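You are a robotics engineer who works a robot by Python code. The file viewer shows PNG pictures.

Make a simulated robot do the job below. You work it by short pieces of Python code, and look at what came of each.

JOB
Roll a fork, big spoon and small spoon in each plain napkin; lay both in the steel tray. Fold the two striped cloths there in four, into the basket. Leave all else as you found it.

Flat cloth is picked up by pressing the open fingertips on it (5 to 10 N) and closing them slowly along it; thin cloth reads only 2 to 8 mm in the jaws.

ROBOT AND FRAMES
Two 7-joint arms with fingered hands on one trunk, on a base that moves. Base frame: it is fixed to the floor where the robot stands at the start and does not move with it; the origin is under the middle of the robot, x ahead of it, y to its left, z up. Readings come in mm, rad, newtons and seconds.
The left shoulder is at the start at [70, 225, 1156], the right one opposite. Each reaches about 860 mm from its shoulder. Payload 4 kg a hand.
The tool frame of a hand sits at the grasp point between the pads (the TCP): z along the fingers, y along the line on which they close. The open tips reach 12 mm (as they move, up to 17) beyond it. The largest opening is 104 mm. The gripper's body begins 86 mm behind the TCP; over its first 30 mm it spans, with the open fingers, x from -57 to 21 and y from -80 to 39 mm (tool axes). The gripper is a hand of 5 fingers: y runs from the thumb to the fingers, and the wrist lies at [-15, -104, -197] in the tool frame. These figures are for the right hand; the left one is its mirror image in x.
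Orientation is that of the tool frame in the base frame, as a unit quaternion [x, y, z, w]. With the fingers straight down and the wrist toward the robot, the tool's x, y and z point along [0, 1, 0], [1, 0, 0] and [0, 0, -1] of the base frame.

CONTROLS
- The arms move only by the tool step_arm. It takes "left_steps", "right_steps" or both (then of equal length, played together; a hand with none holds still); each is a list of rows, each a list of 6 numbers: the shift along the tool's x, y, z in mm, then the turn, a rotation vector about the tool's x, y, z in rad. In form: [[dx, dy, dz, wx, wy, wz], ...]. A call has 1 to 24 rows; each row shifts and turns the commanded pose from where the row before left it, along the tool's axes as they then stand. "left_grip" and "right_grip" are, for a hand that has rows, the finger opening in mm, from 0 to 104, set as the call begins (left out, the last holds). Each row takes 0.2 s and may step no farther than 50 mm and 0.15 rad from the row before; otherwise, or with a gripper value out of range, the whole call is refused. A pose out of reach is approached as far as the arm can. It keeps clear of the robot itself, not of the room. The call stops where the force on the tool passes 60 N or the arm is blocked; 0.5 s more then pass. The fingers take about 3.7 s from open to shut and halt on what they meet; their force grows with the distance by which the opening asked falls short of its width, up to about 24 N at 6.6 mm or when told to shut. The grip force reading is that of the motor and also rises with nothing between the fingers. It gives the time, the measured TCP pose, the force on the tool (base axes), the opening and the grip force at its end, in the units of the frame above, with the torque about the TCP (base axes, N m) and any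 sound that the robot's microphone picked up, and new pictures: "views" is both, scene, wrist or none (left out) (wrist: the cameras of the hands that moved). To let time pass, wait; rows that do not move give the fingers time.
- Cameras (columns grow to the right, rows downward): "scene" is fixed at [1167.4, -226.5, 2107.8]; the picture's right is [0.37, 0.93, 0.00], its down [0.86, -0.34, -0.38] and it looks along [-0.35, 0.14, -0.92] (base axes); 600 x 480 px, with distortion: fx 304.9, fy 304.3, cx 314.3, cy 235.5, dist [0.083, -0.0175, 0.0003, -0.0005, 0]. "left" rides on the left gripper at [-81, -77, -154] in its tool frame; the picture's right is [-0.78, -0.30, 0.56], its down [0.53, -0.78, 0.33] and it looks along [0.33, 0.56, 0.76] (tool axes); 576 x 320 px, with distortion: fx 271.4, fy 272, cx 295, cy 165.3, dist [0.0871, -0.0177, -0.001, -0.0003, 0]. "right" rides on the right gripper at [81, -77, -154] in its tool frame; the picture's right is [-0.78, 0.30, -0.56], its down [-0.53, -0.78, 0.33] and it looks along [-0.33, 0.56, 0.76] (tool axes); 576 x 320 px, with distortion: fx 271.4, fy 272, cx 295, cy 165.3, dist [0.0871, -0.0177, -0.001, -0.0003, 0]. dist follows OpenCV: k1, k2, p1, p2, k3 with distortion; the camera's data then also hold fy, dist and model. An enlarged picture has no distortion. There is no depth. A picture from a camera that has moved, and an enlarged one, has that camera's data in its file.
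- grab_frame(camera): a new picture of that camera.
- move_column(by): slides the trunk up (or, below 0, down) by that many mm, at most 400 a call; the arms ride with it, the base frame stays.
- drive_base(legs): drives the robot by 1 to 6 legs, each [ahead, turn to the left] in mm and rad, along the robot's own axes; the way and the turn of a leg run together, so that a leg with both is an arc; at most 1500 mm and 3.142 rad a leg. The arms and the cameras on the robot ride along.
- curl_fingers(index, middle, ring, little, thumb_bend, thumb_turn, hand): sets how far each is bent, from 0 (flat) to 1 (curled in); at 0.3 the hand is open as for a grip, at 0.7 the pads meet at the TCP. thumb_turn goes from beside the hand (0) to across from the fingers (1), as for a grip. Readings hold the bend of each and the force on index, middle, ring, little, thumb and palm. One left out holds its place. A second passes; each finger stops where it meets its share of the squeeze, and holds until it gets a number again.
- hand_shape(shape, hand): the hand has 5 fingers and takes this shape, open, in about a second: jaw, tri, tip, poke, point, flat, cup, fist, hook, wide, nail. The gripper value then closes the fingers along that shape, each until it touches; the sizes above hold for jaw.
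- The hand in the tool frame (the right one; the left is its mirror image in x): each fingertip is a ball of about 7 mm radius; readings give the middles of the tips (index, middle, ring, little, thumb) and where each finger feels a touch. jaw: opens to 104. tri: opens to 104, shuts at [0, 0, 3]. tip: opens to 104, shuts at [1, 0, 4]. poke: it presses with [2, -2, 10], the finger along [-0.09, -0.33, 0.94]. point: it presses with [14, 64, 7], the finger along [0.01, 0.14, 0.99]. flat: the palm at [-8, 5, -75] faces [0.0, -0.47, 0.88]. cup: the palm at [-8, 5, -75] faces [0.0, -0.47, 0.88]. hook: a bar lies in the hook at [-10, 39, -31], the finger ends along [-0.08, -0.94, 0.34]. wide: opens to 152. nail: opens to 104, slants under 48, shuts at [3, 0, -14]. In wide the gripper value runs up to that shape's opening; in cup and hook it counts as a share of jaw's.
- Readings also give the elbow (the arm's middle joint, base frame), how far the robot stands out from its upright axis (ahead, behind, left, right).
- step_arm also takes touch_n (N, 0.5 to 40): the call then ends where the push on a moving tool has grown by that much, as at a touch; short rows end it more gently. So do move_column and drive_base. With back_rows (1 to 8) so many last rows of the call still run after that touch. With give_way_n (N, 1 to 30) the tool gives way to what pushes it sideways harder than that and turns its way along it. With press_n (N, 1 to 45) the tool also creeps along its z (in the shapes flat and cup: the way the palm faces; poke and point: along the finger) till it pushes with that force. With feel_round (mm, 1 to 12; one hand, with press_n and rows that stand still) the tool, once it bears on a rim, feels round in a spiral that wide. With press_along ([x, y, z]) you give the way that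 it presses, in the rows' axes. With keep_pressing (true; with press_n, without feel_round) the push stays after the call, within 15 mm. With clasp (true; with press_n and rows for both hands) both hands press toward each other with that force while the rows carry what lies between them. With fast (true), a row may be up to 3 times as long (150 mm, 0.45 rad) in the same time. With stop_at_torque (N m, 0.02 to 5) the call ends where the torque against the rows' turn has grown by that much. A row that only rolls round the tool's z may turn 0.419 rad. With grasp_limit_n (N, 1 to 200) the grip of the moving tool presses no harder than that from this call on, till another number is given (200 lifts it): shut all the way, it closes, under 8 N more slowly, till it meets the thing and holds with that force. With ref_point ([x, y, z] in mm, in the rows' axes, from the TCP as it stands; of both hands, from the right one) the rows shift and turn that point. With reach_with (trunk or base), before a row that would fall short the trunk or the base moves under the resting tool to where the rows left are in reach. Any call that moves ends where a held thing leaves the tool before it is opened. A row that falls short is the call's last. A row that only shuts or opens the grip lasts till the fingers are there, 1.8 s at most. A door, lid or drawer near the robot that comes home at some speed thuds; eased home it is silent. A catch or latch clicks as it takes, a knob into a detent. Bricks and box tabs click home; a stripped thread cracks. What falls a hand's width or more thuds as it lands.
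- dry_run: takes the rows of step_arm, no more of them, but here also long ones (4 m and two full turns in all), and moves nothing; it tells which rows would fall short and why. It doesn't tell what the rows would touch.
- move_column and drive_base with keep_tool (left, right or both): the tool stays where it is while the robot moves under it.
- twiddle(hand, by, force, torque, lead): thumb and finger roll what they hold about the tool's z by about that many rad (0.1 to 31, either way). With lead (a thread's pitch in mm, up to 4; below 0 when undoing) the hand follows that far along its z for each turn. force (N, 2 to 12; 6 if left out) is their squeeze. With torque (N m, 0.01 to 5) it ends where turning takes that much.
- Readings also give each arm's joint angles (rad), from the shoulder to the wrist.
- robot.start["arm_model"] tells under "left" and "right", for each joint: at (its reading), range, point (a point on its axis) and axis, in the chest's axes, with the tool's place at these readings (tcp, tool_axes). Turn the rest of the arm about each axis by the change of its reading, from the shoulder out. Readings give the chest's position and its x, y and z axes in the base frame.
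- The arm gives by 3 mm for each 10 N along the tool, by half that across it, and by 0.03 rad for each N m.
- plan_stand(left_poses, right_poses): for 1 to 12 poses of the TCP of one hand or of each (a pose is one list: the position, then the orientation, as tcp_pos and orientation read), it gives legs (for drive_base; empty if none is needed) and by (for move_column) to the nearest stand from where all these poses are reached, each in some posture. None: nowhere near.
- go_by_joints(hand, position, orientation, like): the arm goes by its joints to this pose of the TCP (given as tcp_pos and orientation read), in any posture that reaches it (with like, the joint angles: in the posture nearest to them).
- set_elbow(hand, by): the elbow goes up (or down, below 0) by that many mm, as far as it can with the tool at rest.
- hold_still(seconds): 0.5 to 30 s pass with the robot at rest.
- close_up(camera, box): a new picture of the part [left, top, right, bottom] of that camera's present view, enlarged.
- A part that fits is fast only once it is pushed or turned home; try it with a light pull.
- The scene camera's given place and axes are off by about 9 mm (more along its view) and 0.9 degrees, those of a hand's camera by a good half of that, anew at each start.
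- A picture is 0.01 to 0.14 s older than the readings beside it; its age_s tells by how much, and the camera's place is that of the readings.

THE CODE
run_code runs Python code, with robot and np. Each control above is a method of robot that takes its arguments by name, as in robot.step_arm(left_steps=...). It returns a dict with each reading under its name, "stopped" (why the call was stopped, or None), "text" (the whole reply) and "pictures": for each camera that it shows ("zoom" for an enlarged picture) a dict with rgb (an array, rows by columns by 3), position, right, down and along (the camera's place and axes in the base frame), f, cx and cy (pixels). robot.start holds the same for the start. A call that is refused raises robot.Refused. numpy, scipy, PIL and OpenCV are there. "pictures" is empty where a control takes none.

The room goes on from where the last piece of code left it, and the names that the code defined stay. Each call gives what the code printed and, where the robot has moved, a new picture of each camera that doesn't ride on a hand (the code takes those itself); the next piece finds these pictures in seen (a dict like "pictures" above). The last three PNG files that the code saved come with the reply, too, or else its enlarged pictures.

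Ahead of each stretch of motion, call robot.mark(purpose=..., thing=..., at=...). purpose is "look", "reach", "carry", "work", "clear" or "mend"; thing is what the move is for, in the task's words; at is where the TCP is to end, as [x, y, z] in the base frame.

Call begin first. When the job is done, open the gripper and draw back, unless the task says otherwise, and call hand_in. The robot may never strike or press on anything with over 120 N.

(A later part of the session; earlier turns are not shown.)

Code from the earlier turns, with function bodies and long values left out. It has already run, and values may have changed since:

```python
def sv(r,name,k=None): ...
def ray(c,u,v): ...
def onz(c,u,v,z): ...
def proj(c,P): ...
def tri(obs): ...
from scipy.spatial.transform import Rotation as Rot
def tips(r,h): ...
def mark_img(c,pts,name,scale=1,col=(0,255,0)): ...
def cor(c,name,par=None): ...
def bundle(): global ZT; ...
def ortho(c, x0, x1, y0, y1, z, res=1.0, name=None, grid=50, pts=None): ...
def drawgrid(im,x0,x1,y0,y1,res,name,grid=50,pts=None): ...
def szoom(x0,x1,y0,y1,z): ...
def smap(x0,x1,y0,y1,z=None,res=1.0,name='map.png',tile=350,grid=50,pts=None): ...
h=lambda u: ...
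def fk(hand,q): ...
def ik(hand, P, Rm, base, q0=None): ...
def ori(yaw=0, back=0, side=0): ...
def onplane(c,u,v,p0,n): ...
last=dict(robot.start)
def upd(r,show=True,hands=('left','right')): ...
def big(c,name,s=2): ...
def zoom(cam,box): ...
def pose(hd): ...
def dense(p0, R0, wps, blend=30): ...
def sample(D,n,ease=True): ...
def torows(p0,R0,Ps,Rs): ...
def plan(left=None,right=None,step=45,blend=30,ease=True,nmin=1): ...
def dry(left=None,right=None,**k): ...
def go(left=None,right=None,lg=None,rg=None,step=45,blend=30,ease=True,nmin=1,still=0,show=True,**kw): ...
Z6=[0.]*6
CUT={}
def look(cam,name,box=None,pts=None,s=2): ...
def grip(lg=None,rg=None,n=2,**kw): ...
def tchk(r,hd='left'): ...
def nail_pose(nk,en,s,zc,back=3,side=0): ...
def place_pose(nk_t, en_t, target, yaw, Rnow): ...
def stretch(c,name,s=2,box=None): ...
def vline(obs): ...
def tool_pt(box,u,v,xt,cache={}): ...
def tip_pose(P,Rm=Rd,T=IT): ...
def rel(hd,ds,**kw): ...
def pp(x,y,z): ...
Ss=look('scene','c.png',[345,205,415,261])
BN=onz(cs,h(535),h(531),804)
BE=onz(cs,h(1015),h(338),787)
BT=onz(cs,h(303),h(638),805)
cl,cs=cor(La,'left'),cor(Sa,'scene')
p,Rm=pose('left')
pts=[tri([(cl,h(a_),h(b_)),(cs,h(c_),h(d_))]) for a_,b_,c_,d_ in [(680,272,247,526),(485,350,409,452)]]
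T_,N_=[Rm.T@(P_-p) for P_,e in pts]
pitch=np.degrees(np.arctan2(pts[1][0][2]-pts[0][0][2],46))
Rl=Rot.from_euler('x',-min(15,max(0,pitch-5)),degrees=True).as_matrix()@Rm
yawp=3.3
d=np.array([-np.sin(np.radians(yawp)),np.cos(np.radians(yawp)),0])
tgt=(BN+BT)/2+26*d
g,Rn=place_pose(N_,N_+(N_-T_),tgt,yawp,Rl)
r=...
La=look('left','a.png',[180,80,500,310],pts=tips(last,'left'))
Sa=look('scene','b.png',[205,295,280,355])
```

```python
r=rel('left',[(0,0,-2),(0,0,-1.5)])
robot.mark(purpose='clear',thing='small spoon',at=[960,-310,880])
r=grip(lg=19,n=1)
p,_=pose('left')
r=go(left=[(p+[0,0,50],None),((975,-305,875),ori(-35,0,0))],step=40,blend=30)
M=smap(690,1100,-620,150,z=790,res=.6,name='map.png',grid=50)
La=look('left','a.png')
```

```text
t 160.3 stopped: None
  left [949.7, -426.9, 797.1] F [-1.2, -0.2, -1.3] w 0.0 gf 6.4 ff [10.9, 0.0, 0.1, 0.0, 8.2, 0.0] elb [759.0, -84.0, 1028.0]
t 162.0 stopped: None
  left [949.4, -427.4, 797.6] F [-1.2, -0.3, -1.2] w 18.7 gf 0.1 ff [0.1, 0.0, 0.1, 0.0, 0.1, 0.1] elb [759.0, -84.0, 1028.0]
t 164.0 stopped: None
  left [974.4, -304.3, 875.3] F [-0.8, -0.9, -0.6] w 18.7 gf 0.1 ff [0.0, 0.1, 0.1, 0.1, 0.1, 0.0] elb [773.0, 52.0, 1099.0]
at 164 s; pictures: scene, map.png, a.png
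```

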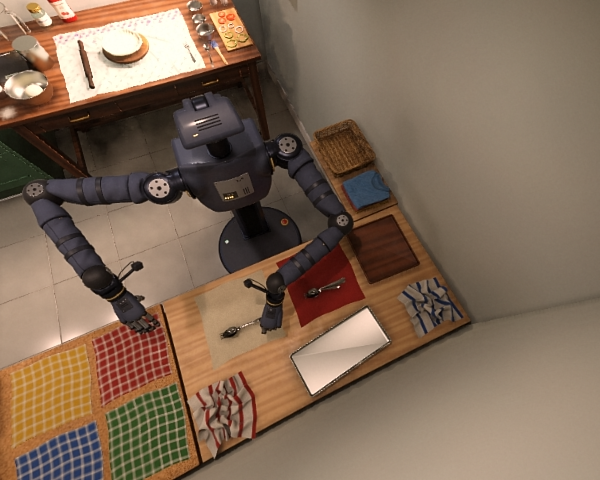

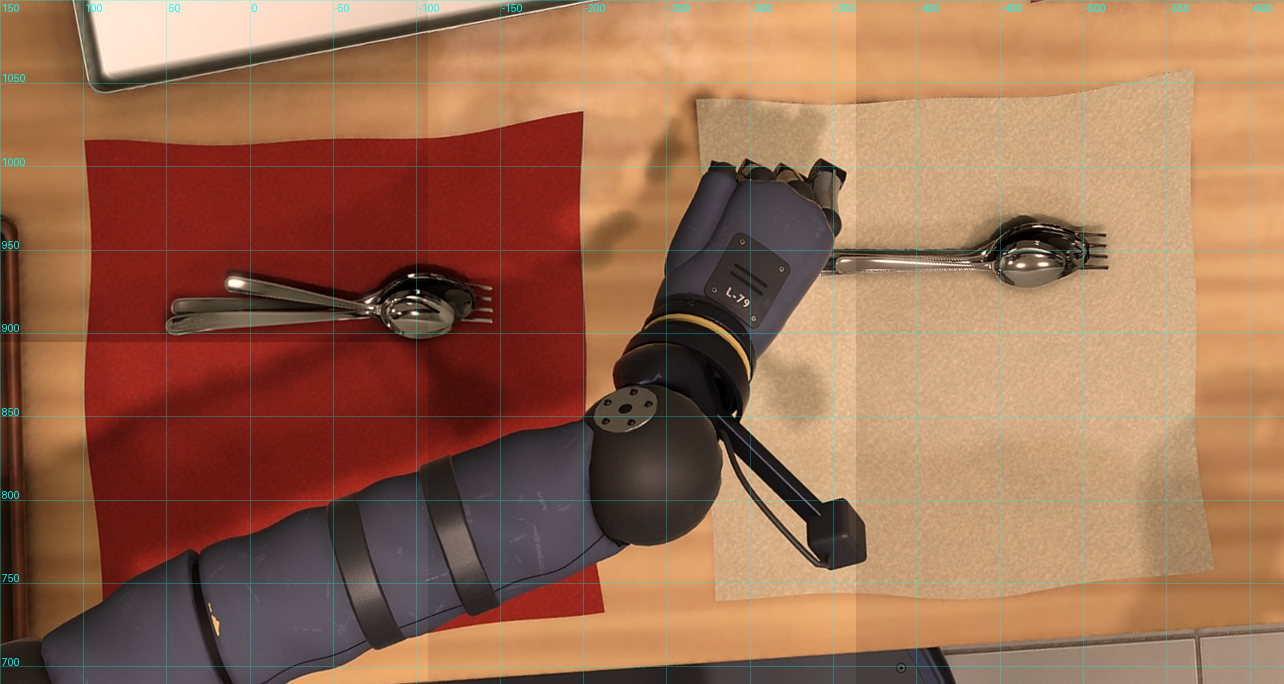

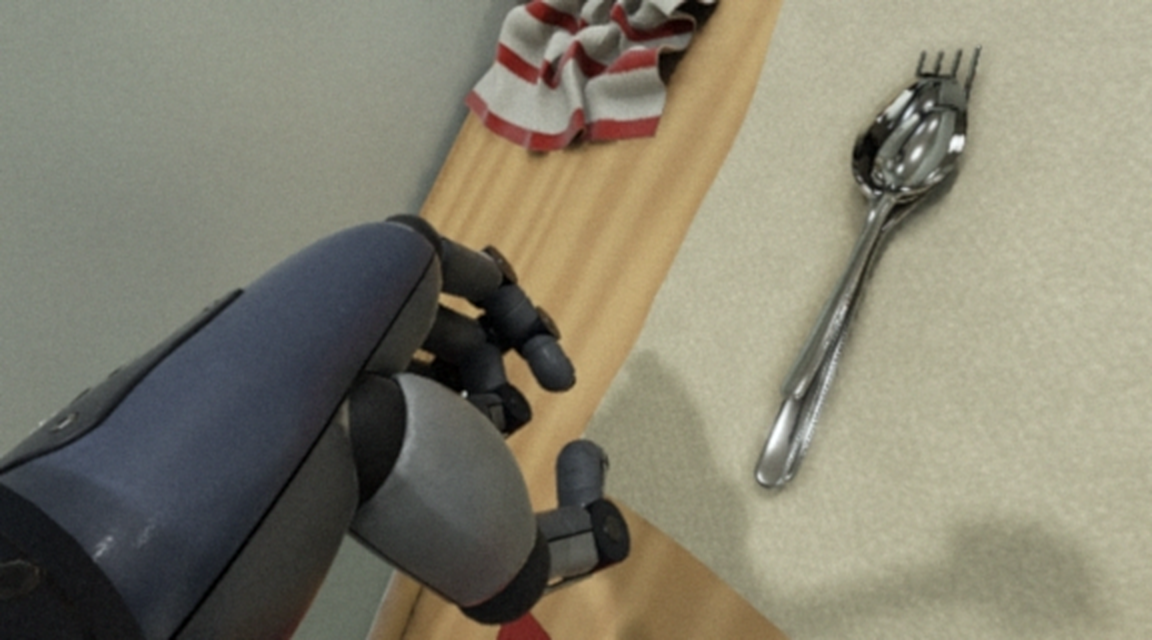

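```python
def pinch_pose(T,F,z,back=2.5,side=0):
    T=np.array(T,float);F=np.array(F,float);d=F-T
    return np.r_[(T+F)/2,z],ori(np.degrees(np.arctan2(d[1],d[0])),back,side),float(np.linalg.norm(d)-14.5)
PL=pinch_pose((995,-280),(1029,-314),806);PR=pinch_pose((1009,-557),(1039,-519),806);print(PL[0],PL[2],PR[0],PR[2])
dry(left=[(PL[0]-[0,0,13],PL[1])],right=[((960,-590,880),PR[1]),(PR[0]-[0,0,13],PR[1])])
robot.mark(purpose='reach',thing='beige napkin, far corners',at=[1012,-297,794])
upd(robot.hand_shape(shape='tri',hand='left'),False);upd(robot.hand_shape(shape='tri',hand='right'),False)
r=go(left=[(PL[0]+[-10,0,45],PL[1]),(PL[0],PL[1])],right=[((990,-560,870),PR[1]),(PR[0],PR[1])],lg=PL[2],rg=PR[2],step=30,blend=40)
print(tips(last,'left')[[0,1,4]],tips(last,'right')[[0,1,4]])
La=look('left','a.png',[180,60,540,310],pts=tips(last,'left'))
Ra=look('right','b.png',[40,60,400,310],pts=tips(last,'right'))
```

```text
[1012. -297.  806.] 33.58326112068523 [1024. -538.  806.] 33.91487374764082
10 rows; every row is in reach
left fingertips at the last pose, as now bent (base frame): [[1021.0, -311.0, 806.0], [1013.0, -286.0, 839.0], [1022.0, -273.0, 847.0], [1029.0, -262.0, 854.0], [996.0, -286.0, 807.0]]
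right fingertips at the last pose, as now bent (base frame): [[1055.0, -489.0, 793.0], [1069.0, -499.0, 792.0], [1082.0, -509.0, 796.0], [1092.0, -521.0, 815.0], [987.0, -584.0, 789.0]]
t 169.0 stopped: None
  left [1011.5, -296.8, 806.1] F [-0.3, 0.4, -0.4] w 32.8 gf 0.0 ff [0.1, 0.0, 0.0, 0.1, 0.0, 0.0] elb [768.0, 41.0, 1067.0]
  right [1024.1, -538.0, 805.7] F [2.8, 0.8, 0.7] w 33.9 gf 0.1 ff [0.0, 0.0, 0.0, 0.1, 0.1, 0.0] elb [672.0, -722.0, 1051.0]
[[1022.174 -320.87   802.554]
 [1035.219 -306.904  803.214]
 [ 993.894 -279.807  802.152]] [[1031.792 -513.013  802.279]
 [1045.088 -525.377  802.801]
 [1008.728 -556.885  801.427]]
at 169 s; pictures: scene, a.png, b.png
```

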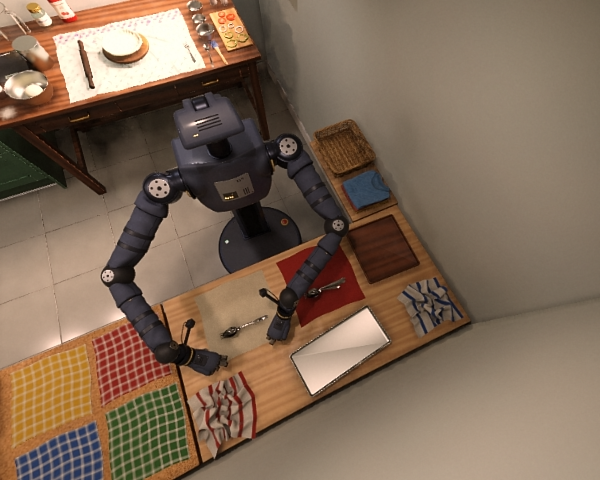

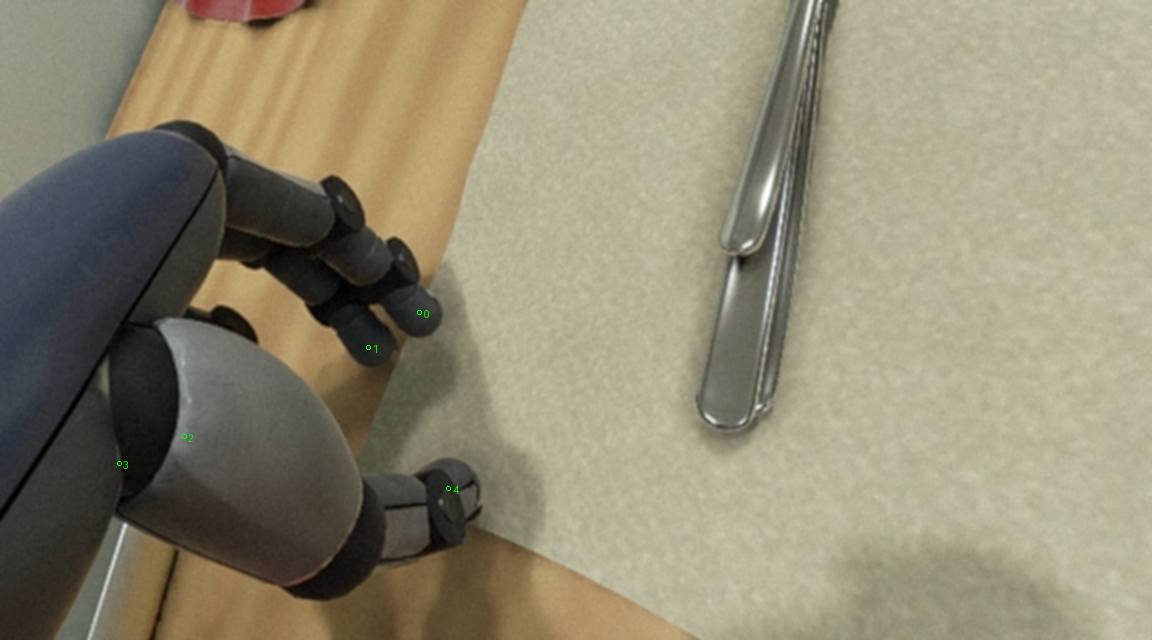

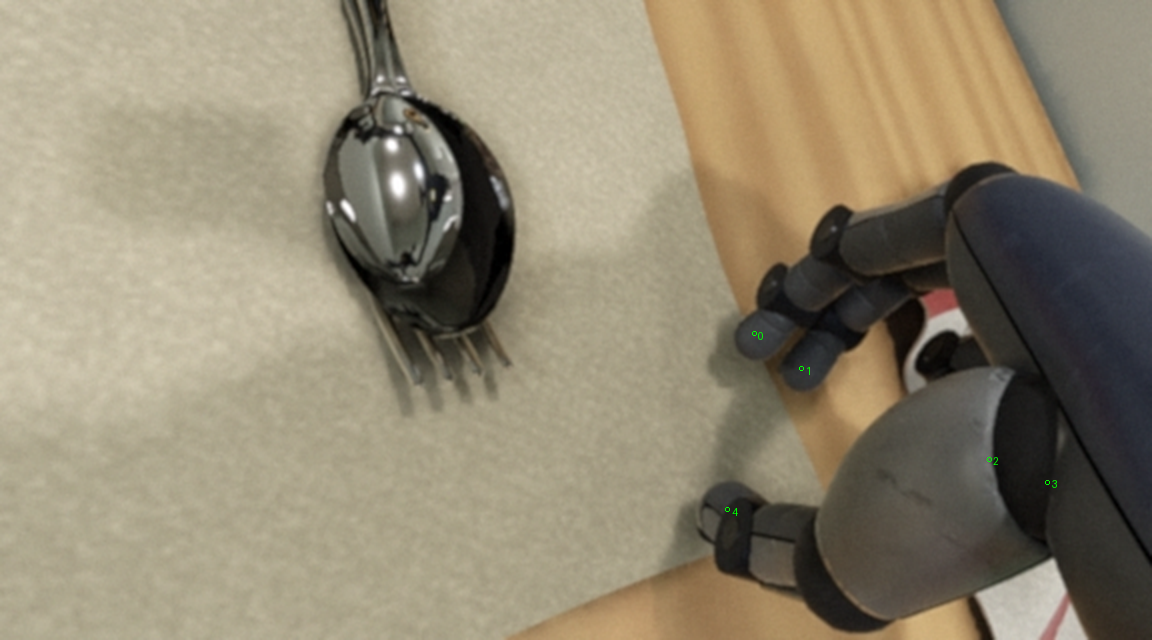

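```python
def rel2(dl,dr,**kw):
    a={}
    for hd,ds in (('left',dl),('right',dr)):
        if ds is not None:
            Rm=pose(hd)[1];a[hd+'_steps']=[[float(x) for x in np.r_[Rm.T@np.array(d,float),0,0,0]] for d in ds]
    return upd(robot.step_arm(**a,**kw),True,[k[:-6] for k in a])
O=(0,0,0)
r=rel2([(0,0,-6),(0,0,-5),O,O,O],[(0,0,-6),(0,0,-5),O,O,O],press_n=7)
print(tips(last,'left')[[0,1,4]],tips(last,'right')[[0,1,4]])
print([l for l in r['text'].split('\n') if 'press' in l or 'touch' in l])
```

```text
t 170.4 stopped: None
  left [1010.8, -297.1, 793.2] F [-0.3, 0.0, 6.6] w 34.1 gf 0.1 ff [0.0, 0.0, 0.0, 0.0, 3.8, 0.1] elb [766.0, 36.0, 1059.0]
  right [1023.7, -536.8, 793.4] F [-2.1, -0.7, 8.3] w 33.2 gf 0.0 ff [0.0, 0.1, 0.0, 0.0, 1.9, 0.1] elb [674.0, -717.0, 1044.0]
[[1021.46  -321.168  789.602]
 [1034.515 -307.214  790.312]
 [ 995.028 -280.206  790.033]] [[1031.398 -511.822  789.924]
 [1044.692 -524.186  790.495]
 [1008.332 -555.696  789.156]]
['left_touch: [-, -, -, -, [-2.5, -27.9, 12.4]]', 'right_touch: [-, -, -, -, [3.2, -28.4, 12.2]]']
at 170 s; pictures: scene
```

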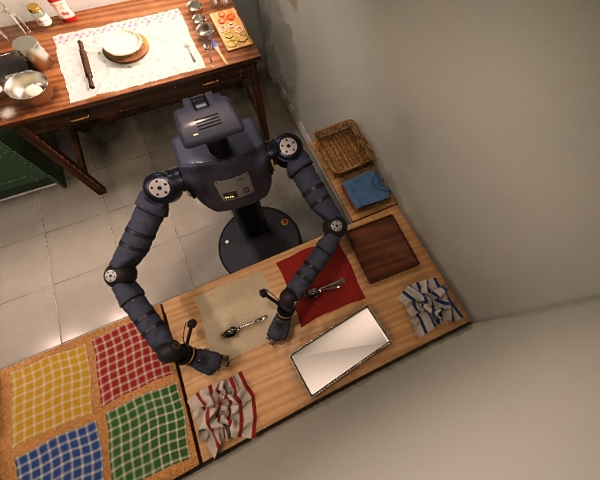

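```python
r=rel2([O]*9,[O]*9,press_n=7,left_grip=0,right_grip=0,grasp_limit_n=15)
print(last['left_fingertips'],last['right_fingertips'])
print([l for l in r['text'].split('\n') if 'press' in l or 'touch' in l])
La=look('left','a.png',[180,60,540,310],pts=tips(last,'left'))
Ra=look('right','b.png',[40,60,400,310],pts=tips(last,'right'))
```

```text
t 174.4 stopped: None
  left [1010.9, -297.2, 793.3] F [-2.4, 1.5, 8.6] w 0.0 gf 15.4 ff [0.0, 0.0, 0.0, 0.1, 0.0, 0.0] elb [766.0, 37.0, 1058.0]
  right [1023.3, -537.5, 792.1] F [-0.2, -0.2, 5.3] w 0.0 gf 15.0 ff [0.0, 0.0, 0.0, 0.1, 0.0, 0.0] elb [673.0, -717.0, 1043.0]
[[-9.9, 0.8, 3.3], [8.0, 0.4, 4.1], [25.1, -3.1, -65.4], [36.9, -5.1, -69.8], [0.0, -4.1, 3.5]] [[8.2, -1.1, 2.9], [-10.2, -2.6, 2.2], [-25.1, -3.7, -66.3], [-37.1, -5.1, -71.3], [-0.3, -4.9, 2.3]]
[]
at 175 s; pictures: scene, a.png, b.png
```

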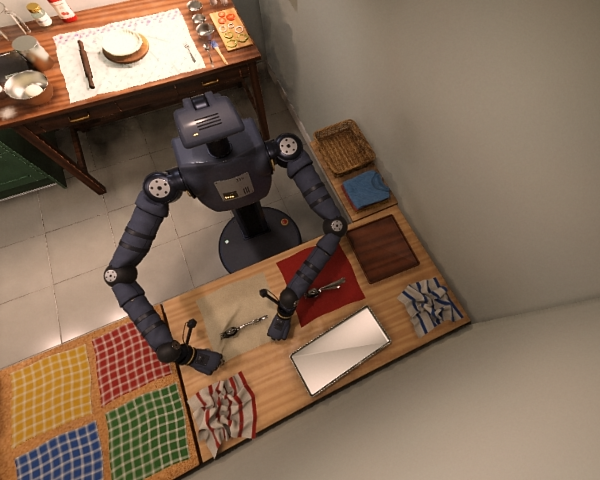

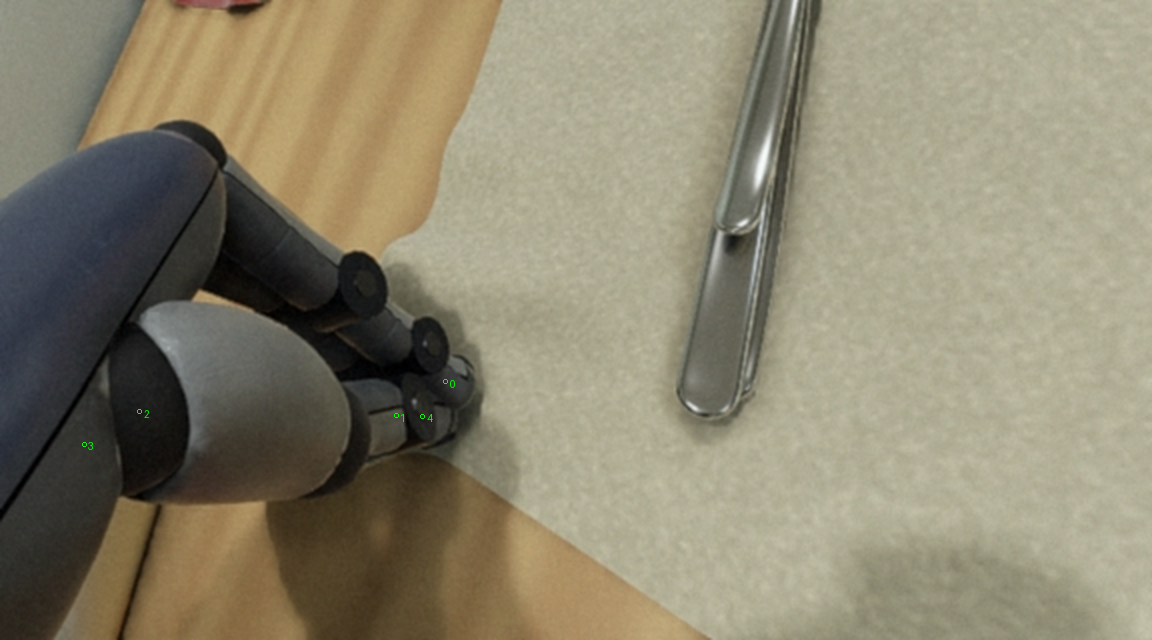

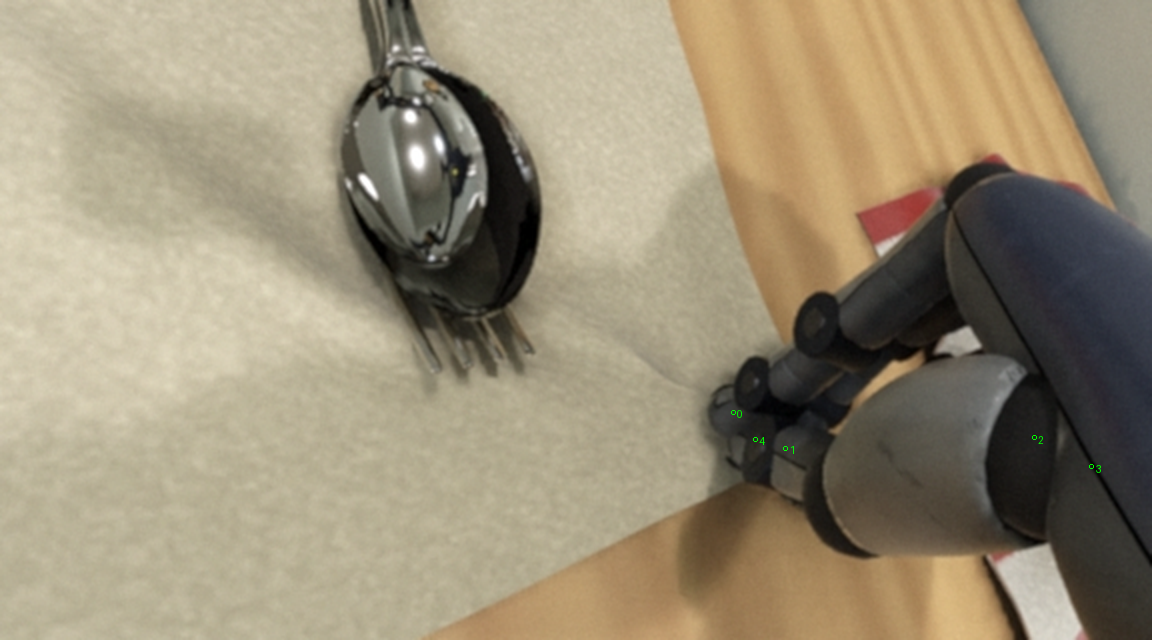

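```python
Sb=look('scene','c.png',[195,305,300,385])
robot.mark(purpose='work',thing='beige napkin',at=[915,-300,812])
r=rel2([(0,0,4),(-1,-1,7),(-2,-1,8),(-3,-1,6)],[(0,0,4),(-1,1,7),(-2,1,8),(-3,1,6)])
print(last['left_fingertips'],last['right_fingertips'])
La=look('left','a.png',[180,60,540,310])
Ra=look('right','b.png',[40,60,400,310])
```

```text
t 175.8 stopped: None
  left [1005.4, -299.6, 813.0] F [0.1, -0.5, 0.4] w 0.0 gf 3.8 ff [0.1, 0.0, 0.0, 0.1, 0.1, 0.0] elb [767.0, 43.0, 1067.0]
  right [1017.9, -534.8, 812.8] F [0.8, 1.3, -0.4] w 0.0 gf 9.4 ff [0.0, 0.0, 0.0, 0.0, 0.0, 0.1] elb [668.0, -726.0, 1052.0]
[[-9.2, 3.3, 4.4], [7.7, 3.1, 3.1], [24.8, -6.0, -60.5], [35.7, -7.2, -66.8], [-0.3, -5.0, 4.0]] [[9.4, 0.7, 3.5], [-10.2, 1.8, 3.2], [-24.6, -4.6, -64.4], [-36.9, -6.7, -69.7], [0.1, -5.1, 3.0]]
at 177 s; pictures: scene, c.png, a.png, b.png
```

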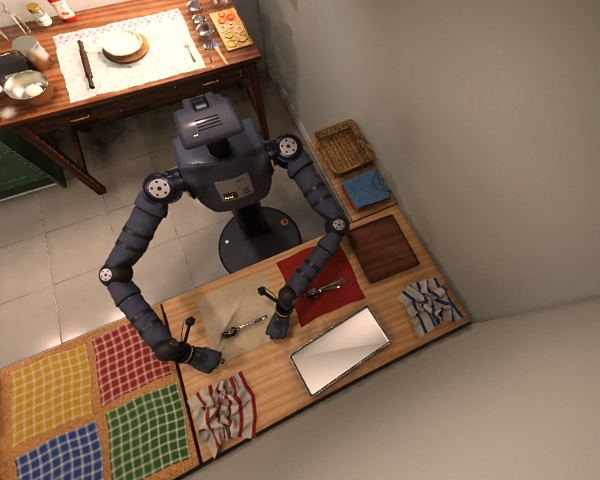

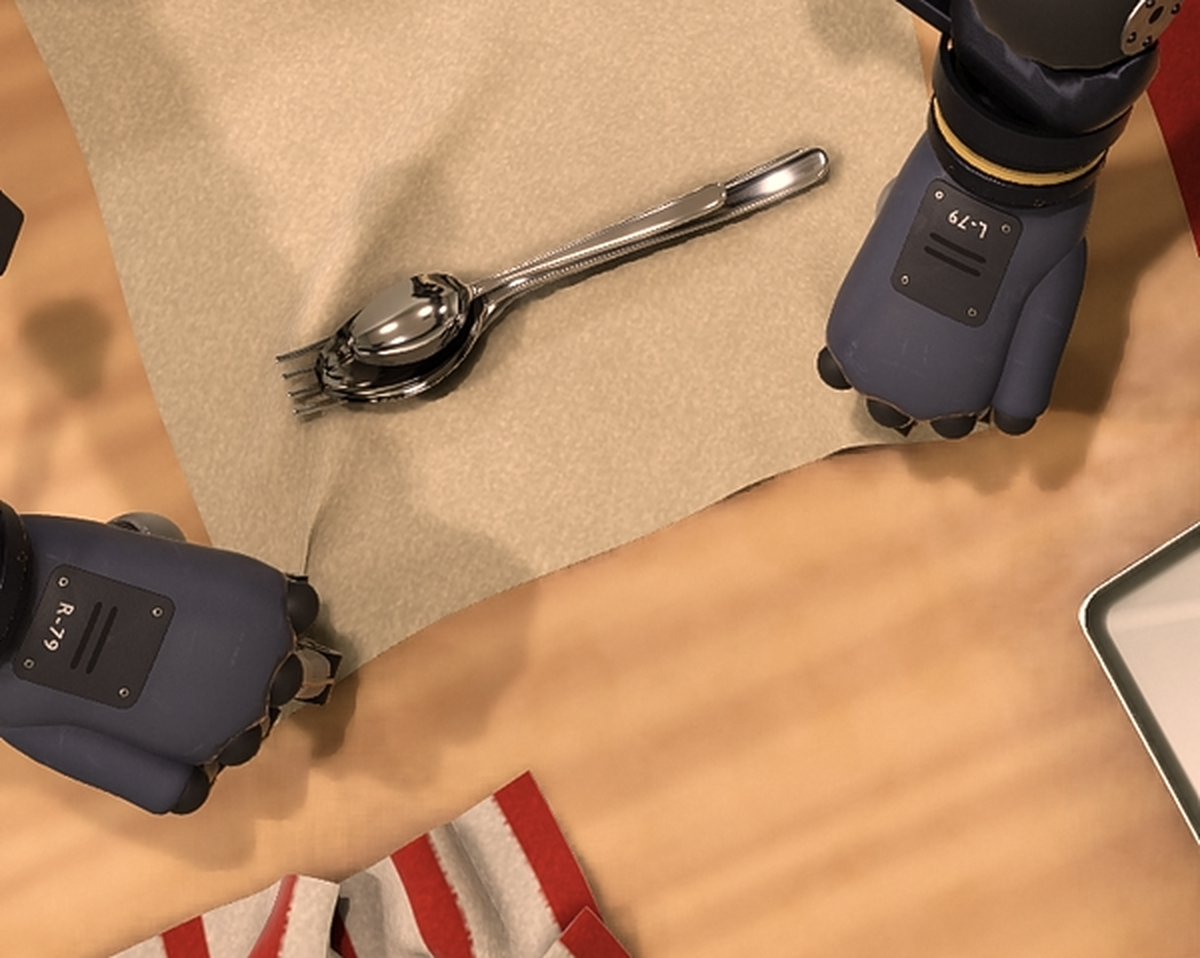

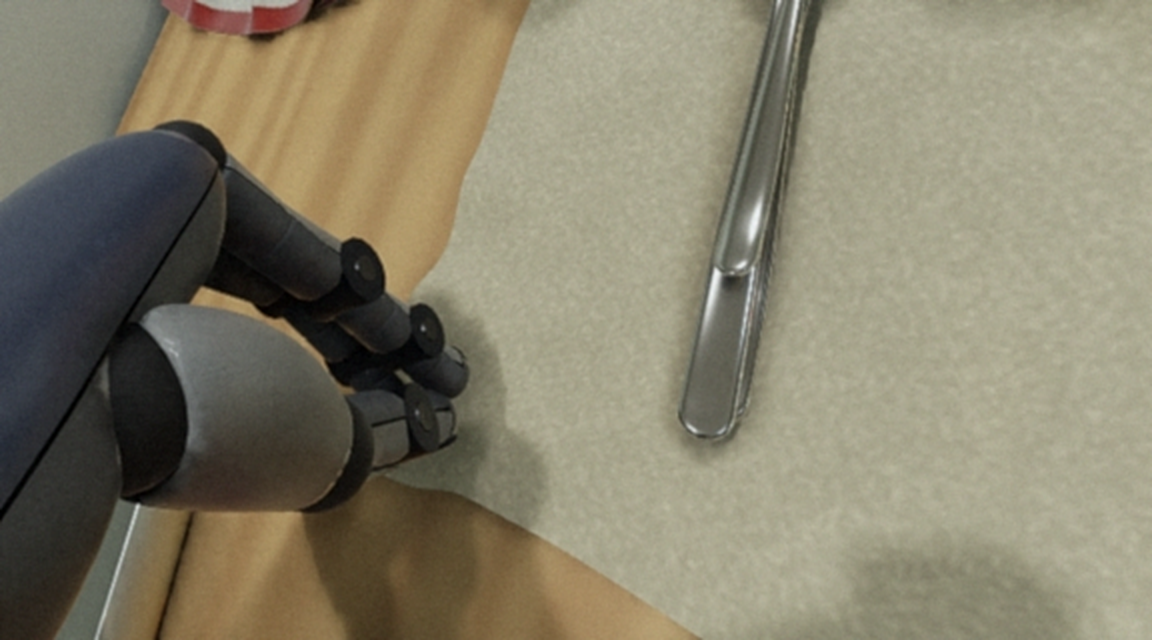

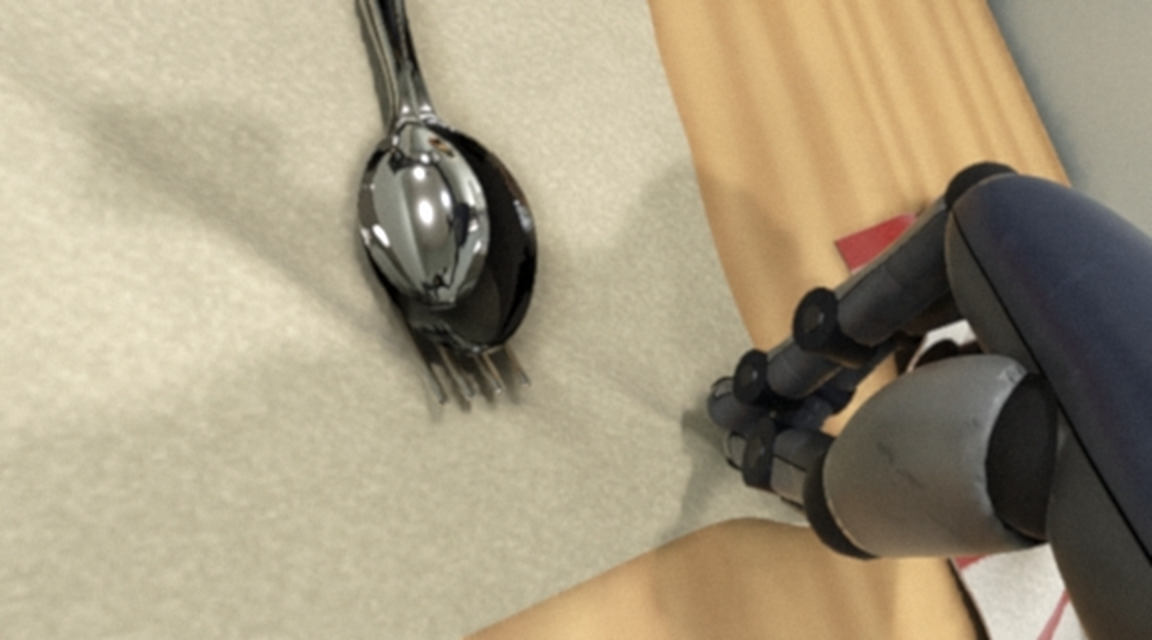

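```python
robot.mark(purpose='mend',thing='beige napkin, far corners',at=[1010,-303,794])
PL=pinch_pose((992,-284),(1030,-326),808,back=-.5);PR=pinch_pose((1007,-553),(1042,-509),808,back=-.5);print(PL[2],PR[2])
r=go(left=[(PL[0],PL[1])],right=[(PR[0],PR[1])],lg=PL[2],rg=PR[2],step=5,still=5)
def hmap(hd,name,cx,cy,w=90,res=.25,z=782.5,pts=None):
    c=cor(robot.grab_frame(camera=hd)['pictures'][hd],hd)
    uv=proj(c,[[cx+a,cy+b,z] for a in(-w,w) for b in(-w,w)]);l,t=np.maximum(uv.min(0),0);r_,b_=np.minimum(uv.max(0),[576,320])
    c=cor(zoom(hd,[l,t,r_,b_]),hd)
    return ortho(c,cx-w,cx+w,cy-w,cy+w,z,res,name,grid=10,pts=tips(last,hd)[[0,1,4]] if pts is None else pts)
hmap('left','a.png',1010,-305);hmap('right','b.png',1020,-530)
print(tips(last,'left')[[0,1,4]],tips(last,'right')[[0,1,4]],last['left_fingertips'],last['right_fingertips'])
```

```text
42.139209034025185 41.72277118748239
t 179.4 stopped: None
  left [1011.2, -305.6, 807.6] F [0.0, -0.9, 0.0] w 41.4 gf 0.1 ff [0.0, 0.0, 0.1, 0.1, 0.0, 0.0] elb [772.0, 25.0, 1069.0]
  right [1024.6, -530.6, 808.0] F [-0.5, 3.1, -1.6] w 40.7 gf 0.1 ff [0.0, 0.0, 0.0, 0.0, 0.0, 0.1] elb [680.0, -716.0, 1052.0]
[[1022.799 -332.793  803.055]
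 [1037.049 -319.923  803.167]
 [ 992.537 -283.614  805.294]] [[1035.354 -502.928  804.279]
 [1048.775 -513.524  803.769]
 [1007.017 -553.683  805.228]] [[-9.6, 28.0, 4.3], [9.6, 28.0, 4.1], [24.7, -7.1, -55.6], [36.3, -7.9, -61.9], [0.9, -28.8, 2.6]] [[8.7, 28.4, 3.6], [-8.4, 28.4, 4.1], [-24.8, -7.2, -55.8], [-36.1, -8.3, -62.8], [-0.5, -29.0, 2.9]]
at 179 s; pictures: scene, a.png, b.png
```

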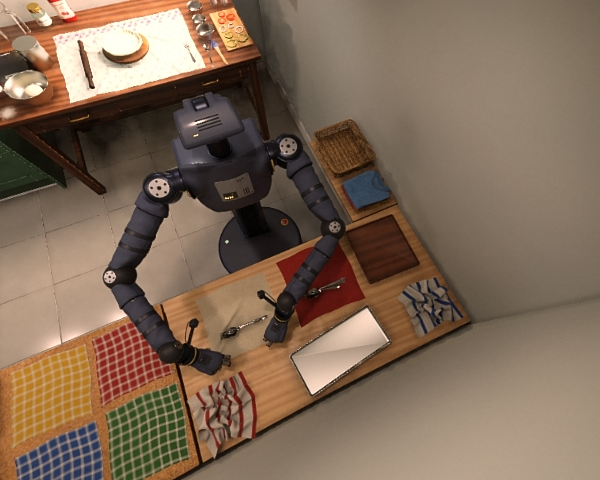

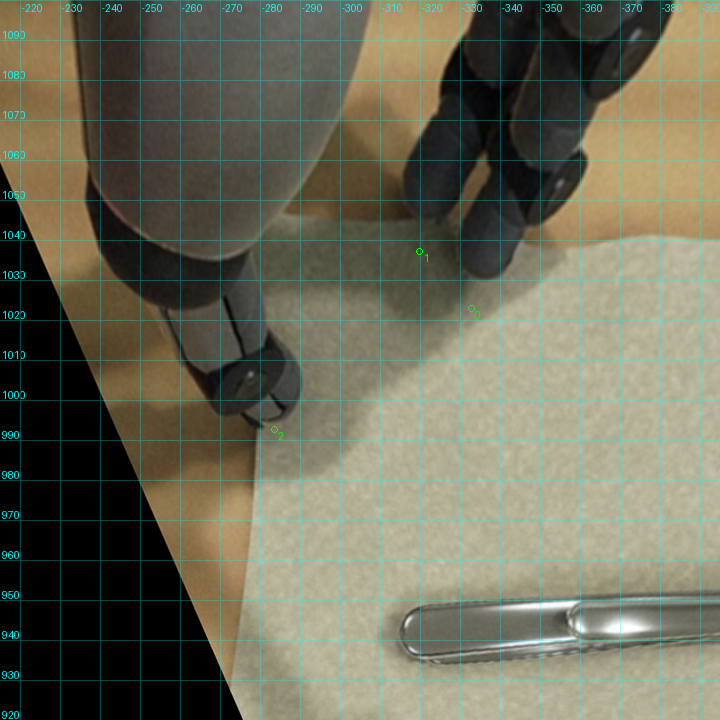

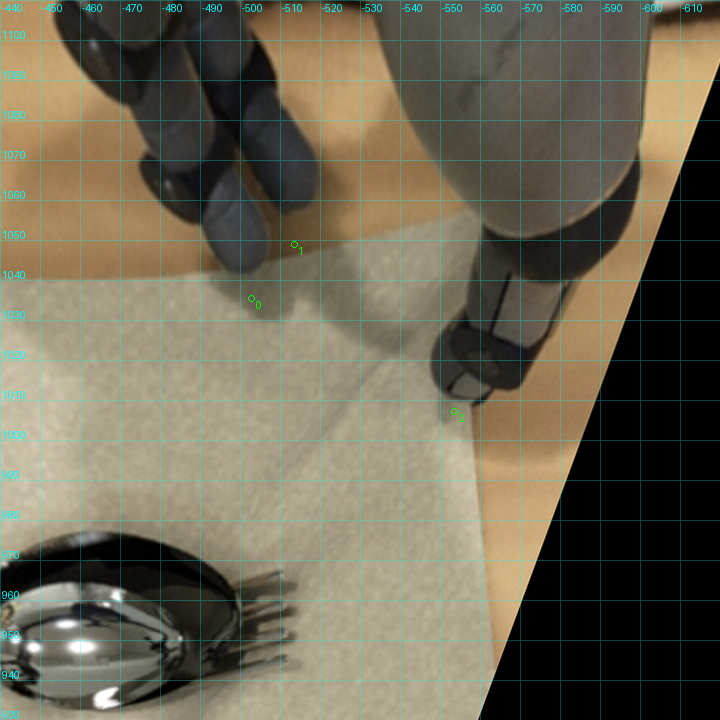

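```python
r=rel2([(-1,-3,-7),(-1,-2,-6),O,O,O,O],[(-3,3,-7),(-3,2,-6),O,O,O,O],press_n=9)
print(tips(last,'left')[[0,1,4]],tips(last,'right')[[0,1,4]],last['left_fingertips'],last['right_fingertips'])
print([l for l in r['text'].split('\n') if 'press' in l or 'touch' in l or 'mean' in l])
```

```text
t 181.1 stopped: None
  left [1009.5, -310.9, 792.9] F [-0.3, 0.8, 9.2] w 41.6 gf 0.0 ff [0.1, 0.0, 0.0, 0.0, 0.0, 0.0] elb [769.9, 19.0, 1058.0]
  right [1018.9, -525.3, 792.4] F [1.3, -0.7, 8.8] w 41.1 gf 0.0 ff [0.0, 0.0, 0.0, 0.0, 0.0, 0.0] elb [677.0, -714.0, 1044.0]
[[1022.035 -336.129  788.668]
 [1033.731 -326.102  788.837]
 [ 990.869 -288.94   790.137]] [[1029.991 -498.963  788.025]
 [1043.034 -508.423  788.799]
 [1000.686 -546.186  789.235]] [[-7.6, 27.1, 4.4], [7.8, 27.5, 4.2], [24.7, -7.1, -55.6], [36.3, -7.9, -61.9], [0.9, -28.8, 2.6]] [[7.7, 27.5, 4.5], [-8.4, 28.2, 3.8], [-24.8, -7.2, -55.8], [-36.1, -8.3, -62.8], [1.3, -27.7, 3.0]]
['left_mean force: [0.29, 1.17, 9.47]', 'right_mean force: [0.71, -0.25, 9.87]']
at 181 s; pictures: scene
```

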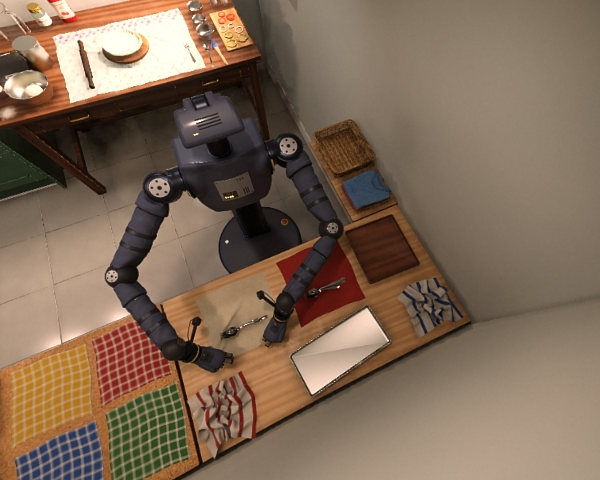

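```python
r=rel2([O]*5,[O]*5,press_n=9,left_grip=18,right_grip=18,grasp_limit_n=15)
print(tips(last,'left')[[0,1,4]],tips(last,'right')[[0,1,4]])
print([l for l in r['text'].split('\n') if 'press' in l or 'touch' in l or 'mean' in l])
La=look('left','a.png',[220,100,460,290])
Ra=look('right','b.png',[120,100,360,290])
```

```text
t 182.5 stopped: stopped in row 3 (left hand): the held thing left the tool; the commanded pose is now the measured one
  left [1010.7, -314.8, 791.8] F [-1.1, -0.5, 0.2] w 12.8 gf 14.6 ff [0.1, 0.1, 0.0, 0.0, 0.1, 0.1] elb [770.0, 17.0, 1057.0]
  right [1020.6, -522.8, 790.6] F [-0.5, 2.0, 1.4] w 14.5 gf 15.2 ff [0.1, 0.0, 0.0, 0.1, 0.0, 0.0] elb [677.0, -714.0, 1043.0]
[[1012.004 -328.851  788.951]
 [1023.536 -315.787  790.109]
 [1006.865 -313.676  791.688]] [[1020.254 -508.867  788.847]
 [1034.28  -520.957  788.799]
 [1017.869 -523.843  791.473]]
['left_mean force: [2.09, -4.62, 7.13]', 'right_mean force: [2.25, 4.2, 7.25]']
at 184 s; pictures: scene, a.png, b.png
```

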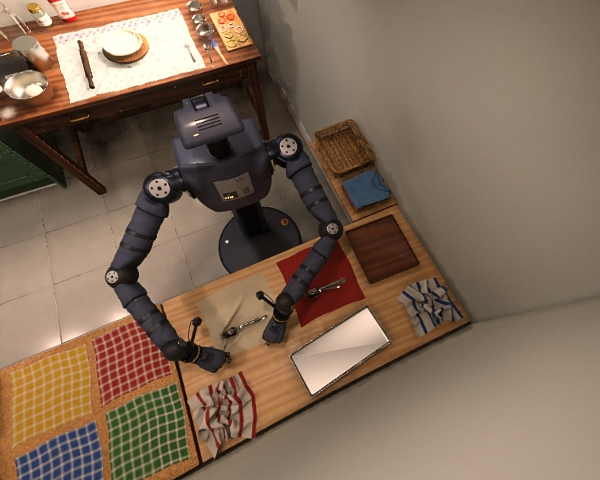

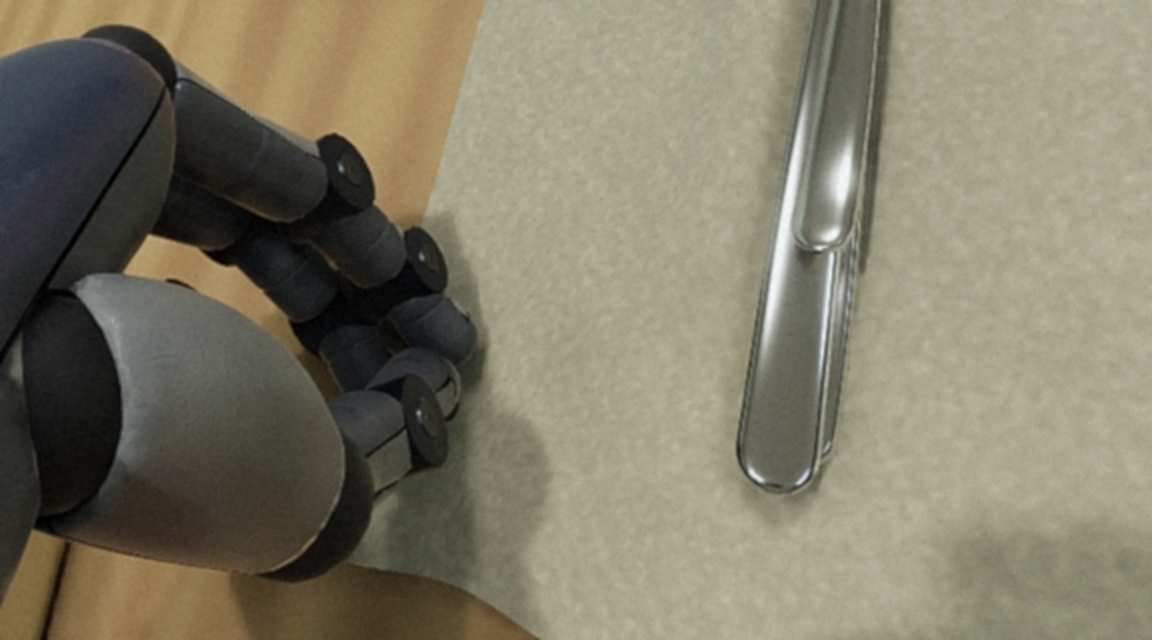

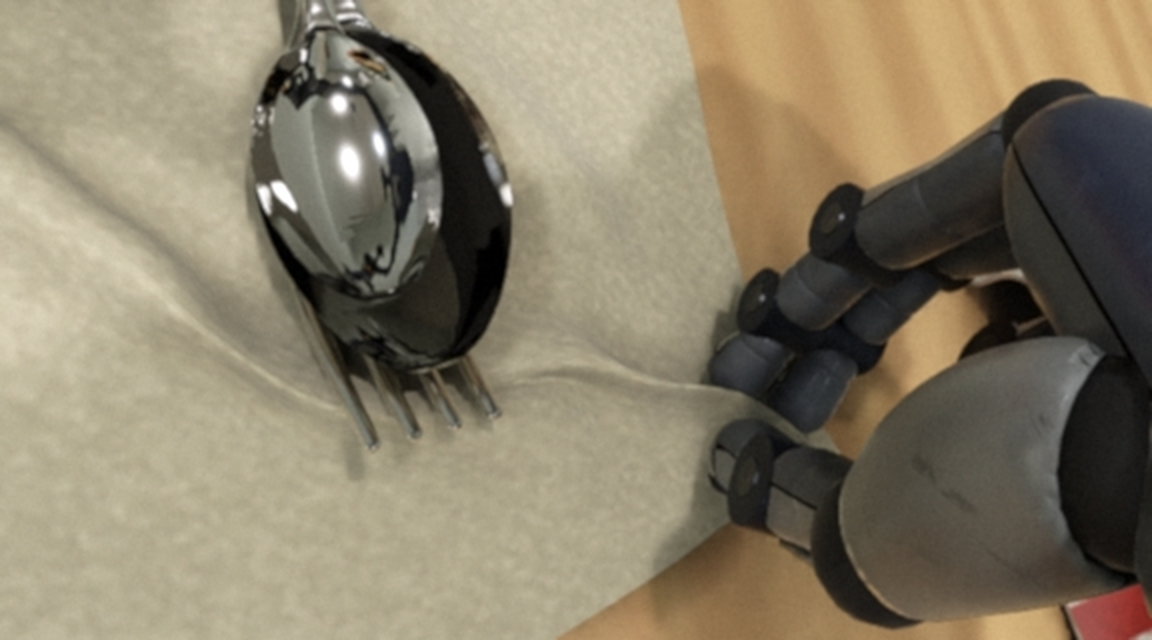

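```python
r=upd(robot.step_arm(left_steps=[[0,0,-6,0,0,0],[0,0,-4,0,0,0],Z6,Z6,Z6],left_grip=42),True,['left'])
# which way tips the thumb down: check sign
p,Rm=pose('right');w=np.array([0.07,0,0]);print('thumb dz for +wx',(Rm@Rot.from_rotvec(w).as_matrix()@np.array([0,-10,0])-Rm@np.array([0,-10,0]))[2])
sg=1 if (Rm@Rot.from_rotvec(w).as_matrix()@np.array([0,-10,0])-Rm@np.array([0,-10,0]))[2]<0 else -1
r=upd(robot.step_arm(right_steps=[[0,0,0,sg*0.07,0,0],Z6,Z6,Z6],press_n=12),True,['right']);print(tips(last,'right')[[0,1,4]],r.get('right_touch'))
r=upd(robot.step_arm(right_steps=[Z6]*5,press_n=12,right_grip=0,grasp_limit_n=200),True,['right']);print(tips(last,'right')[[0,1,4]],r['right_fingertips'],r.get('right_touch'))
Ra=look('right','b.png',[120,100,360,290])
hmap('left','a.png',1010,-305);
```

```text
t 184.7 stopped: None
  left [1010.4, -314.0, 801.4] F [1.0, -1.1, -0.9] w 43.3 gf 0.1 ff [0.1, 0.0, 0.0, 0.1, 0.1, 0.0] elb [771.0, 19.0, 1062.0]
thumb dz for +wx 0.6996057916251992
t 186.0 stopped: None
  right [1022.2, -520.4, 791.8] F [3.5, 4.0, 9.9] w 21.6 gf 0.1 ff [0.0, 0.0, 0.0, 0.0, 0.0, 0.1] elb [669.0, -717.1, 1037.0]
[[1024.512 -502.321  789.743]
 [1039.18  -512.954  789.129]
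 [1014.108 -531.125  790.409]] None
t 188.7 stopped: None
  right [1020.4, -522.7, 792.9] F [-2.3, -0.2, 11.9] w 0.0 gf 24.1 ff [0.1, 0.0, 0.0, 0.0, 0.0, 0.0] elb [668.0, -718.0, 1037.0]
[[1013.077 -514.394  788.437]
 [1029.189 -526.748  789.27 ]
 [1015.645 -529.337  789.451]] [[10.9, 1.6, 4.6], [-9.4, 2.0, 3.8], [-24.9, -4.5, -64.6], [-36.8, -6.1, -70.1], [-0.4, -8.4, 2.8]] None
at 189 s; pictures: scene, b.png, a.png
```

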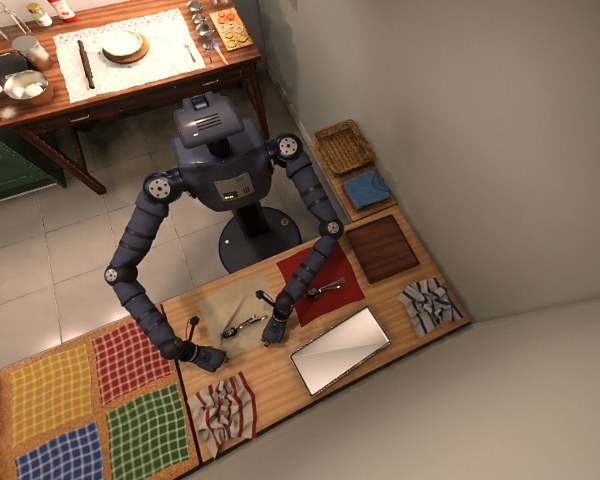

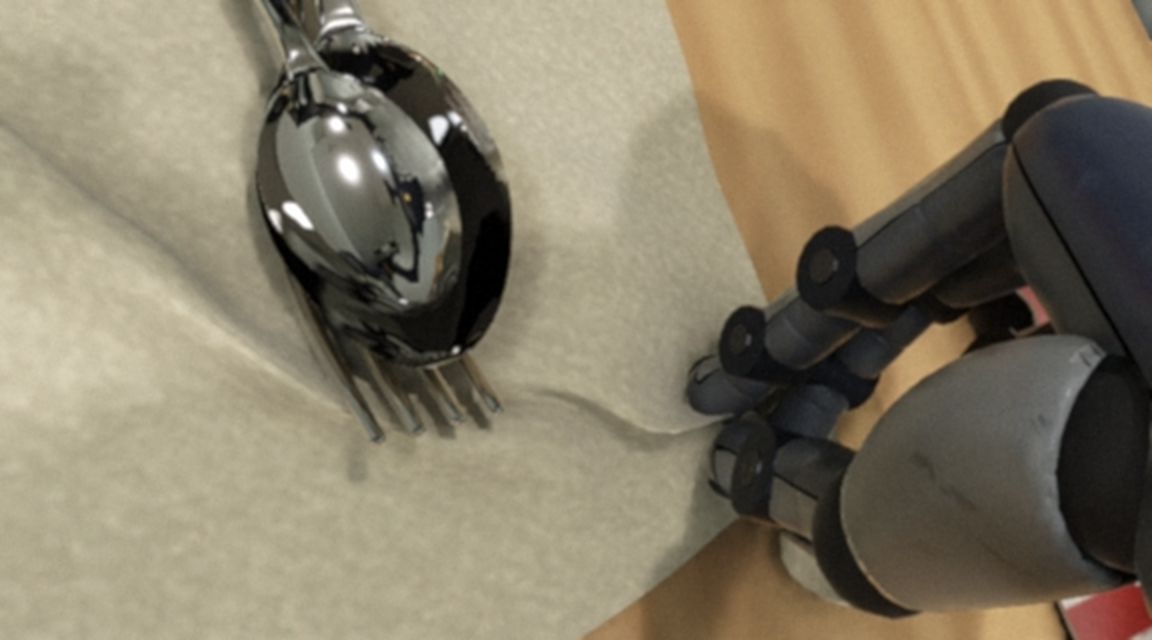

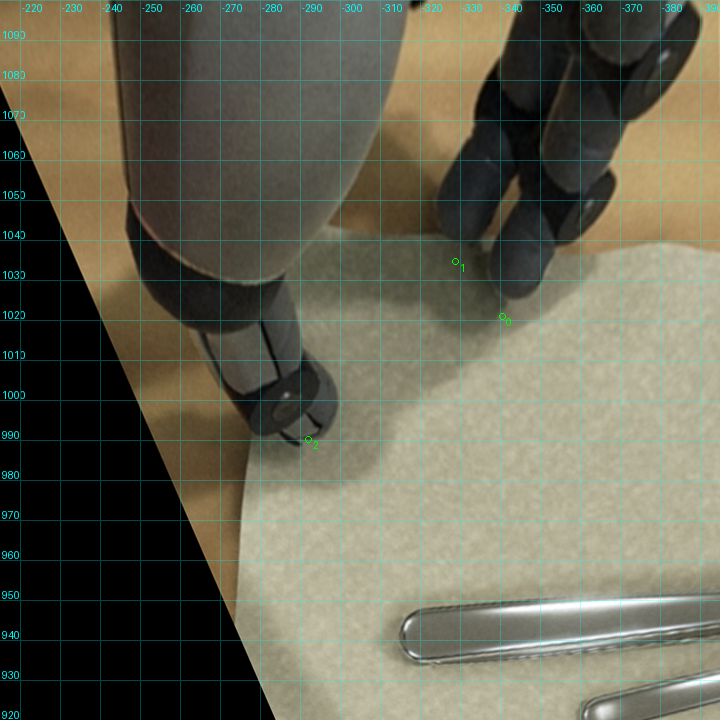

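```python
p,Rm=pose('left');Rl=ori(-48,1.5)
r=go(left=[(np.array([1011,-311,795.5]),Rl)],step=6,still=4,press_n=12);print(tips(last,'left')[[0,1,4]],r.get('left_touch'))
r=upd(robot.step_arm(left_steps=[[0,1,0,0,0,0]]+[[0,2.2,0,0,0,0]]*6+[Z6]*3,press_n=12,left_grip=0,grasp_limit_n=200),True,['left']);print(tips(last,'left')[[0,1,4]],r['left_fingertips'],r.get('left_touch'))
La=look('left','a.png',[220,100,460,290])
Sb=look('scene','c.png',[195,305,300,385])
```

```text
t 190.1 stopped: None
  left [1010.3, -313.3, 793.2] F [-2.6, -0.8, 12.9] w 42.2 gf 0.0 ff [0.0, 0.1, 0.1, 0.0, 4.5, 0.0] elb [769.0, 19.0, 1055.0]
[[1022.075 -340.045  790.544]
 [1035.733 -328.473  789.447]
 [ 991.307 -291.747  789.387]] [None, None, None, None, [-3.5, -33.3, 12.3]]
t 194.9 stopped: None
  left [1020.0, -321.8, 792.6] F [-2.6, 3.0, 12.5] w 0.0 gf 24.4 ff [0.1, 0.1, 0.0, 0.1, 0.0, 0.0] elb [770.0, 5.0, 1053.0]
[[1012.556 -326.851  789.704]
 [1025.311 -314.712  789.812]
 [1018.152 -320.211  789.632]] [[-8.9, -1.3, 2.9], [8.7, -1.8, 2.7], [24.8, -4.4, -65.9], [36.4, -6.1, -69.7], [-0.3, -2.5, 2.9]] None
at 195 s; pictures: scene, a.png, c.png
```

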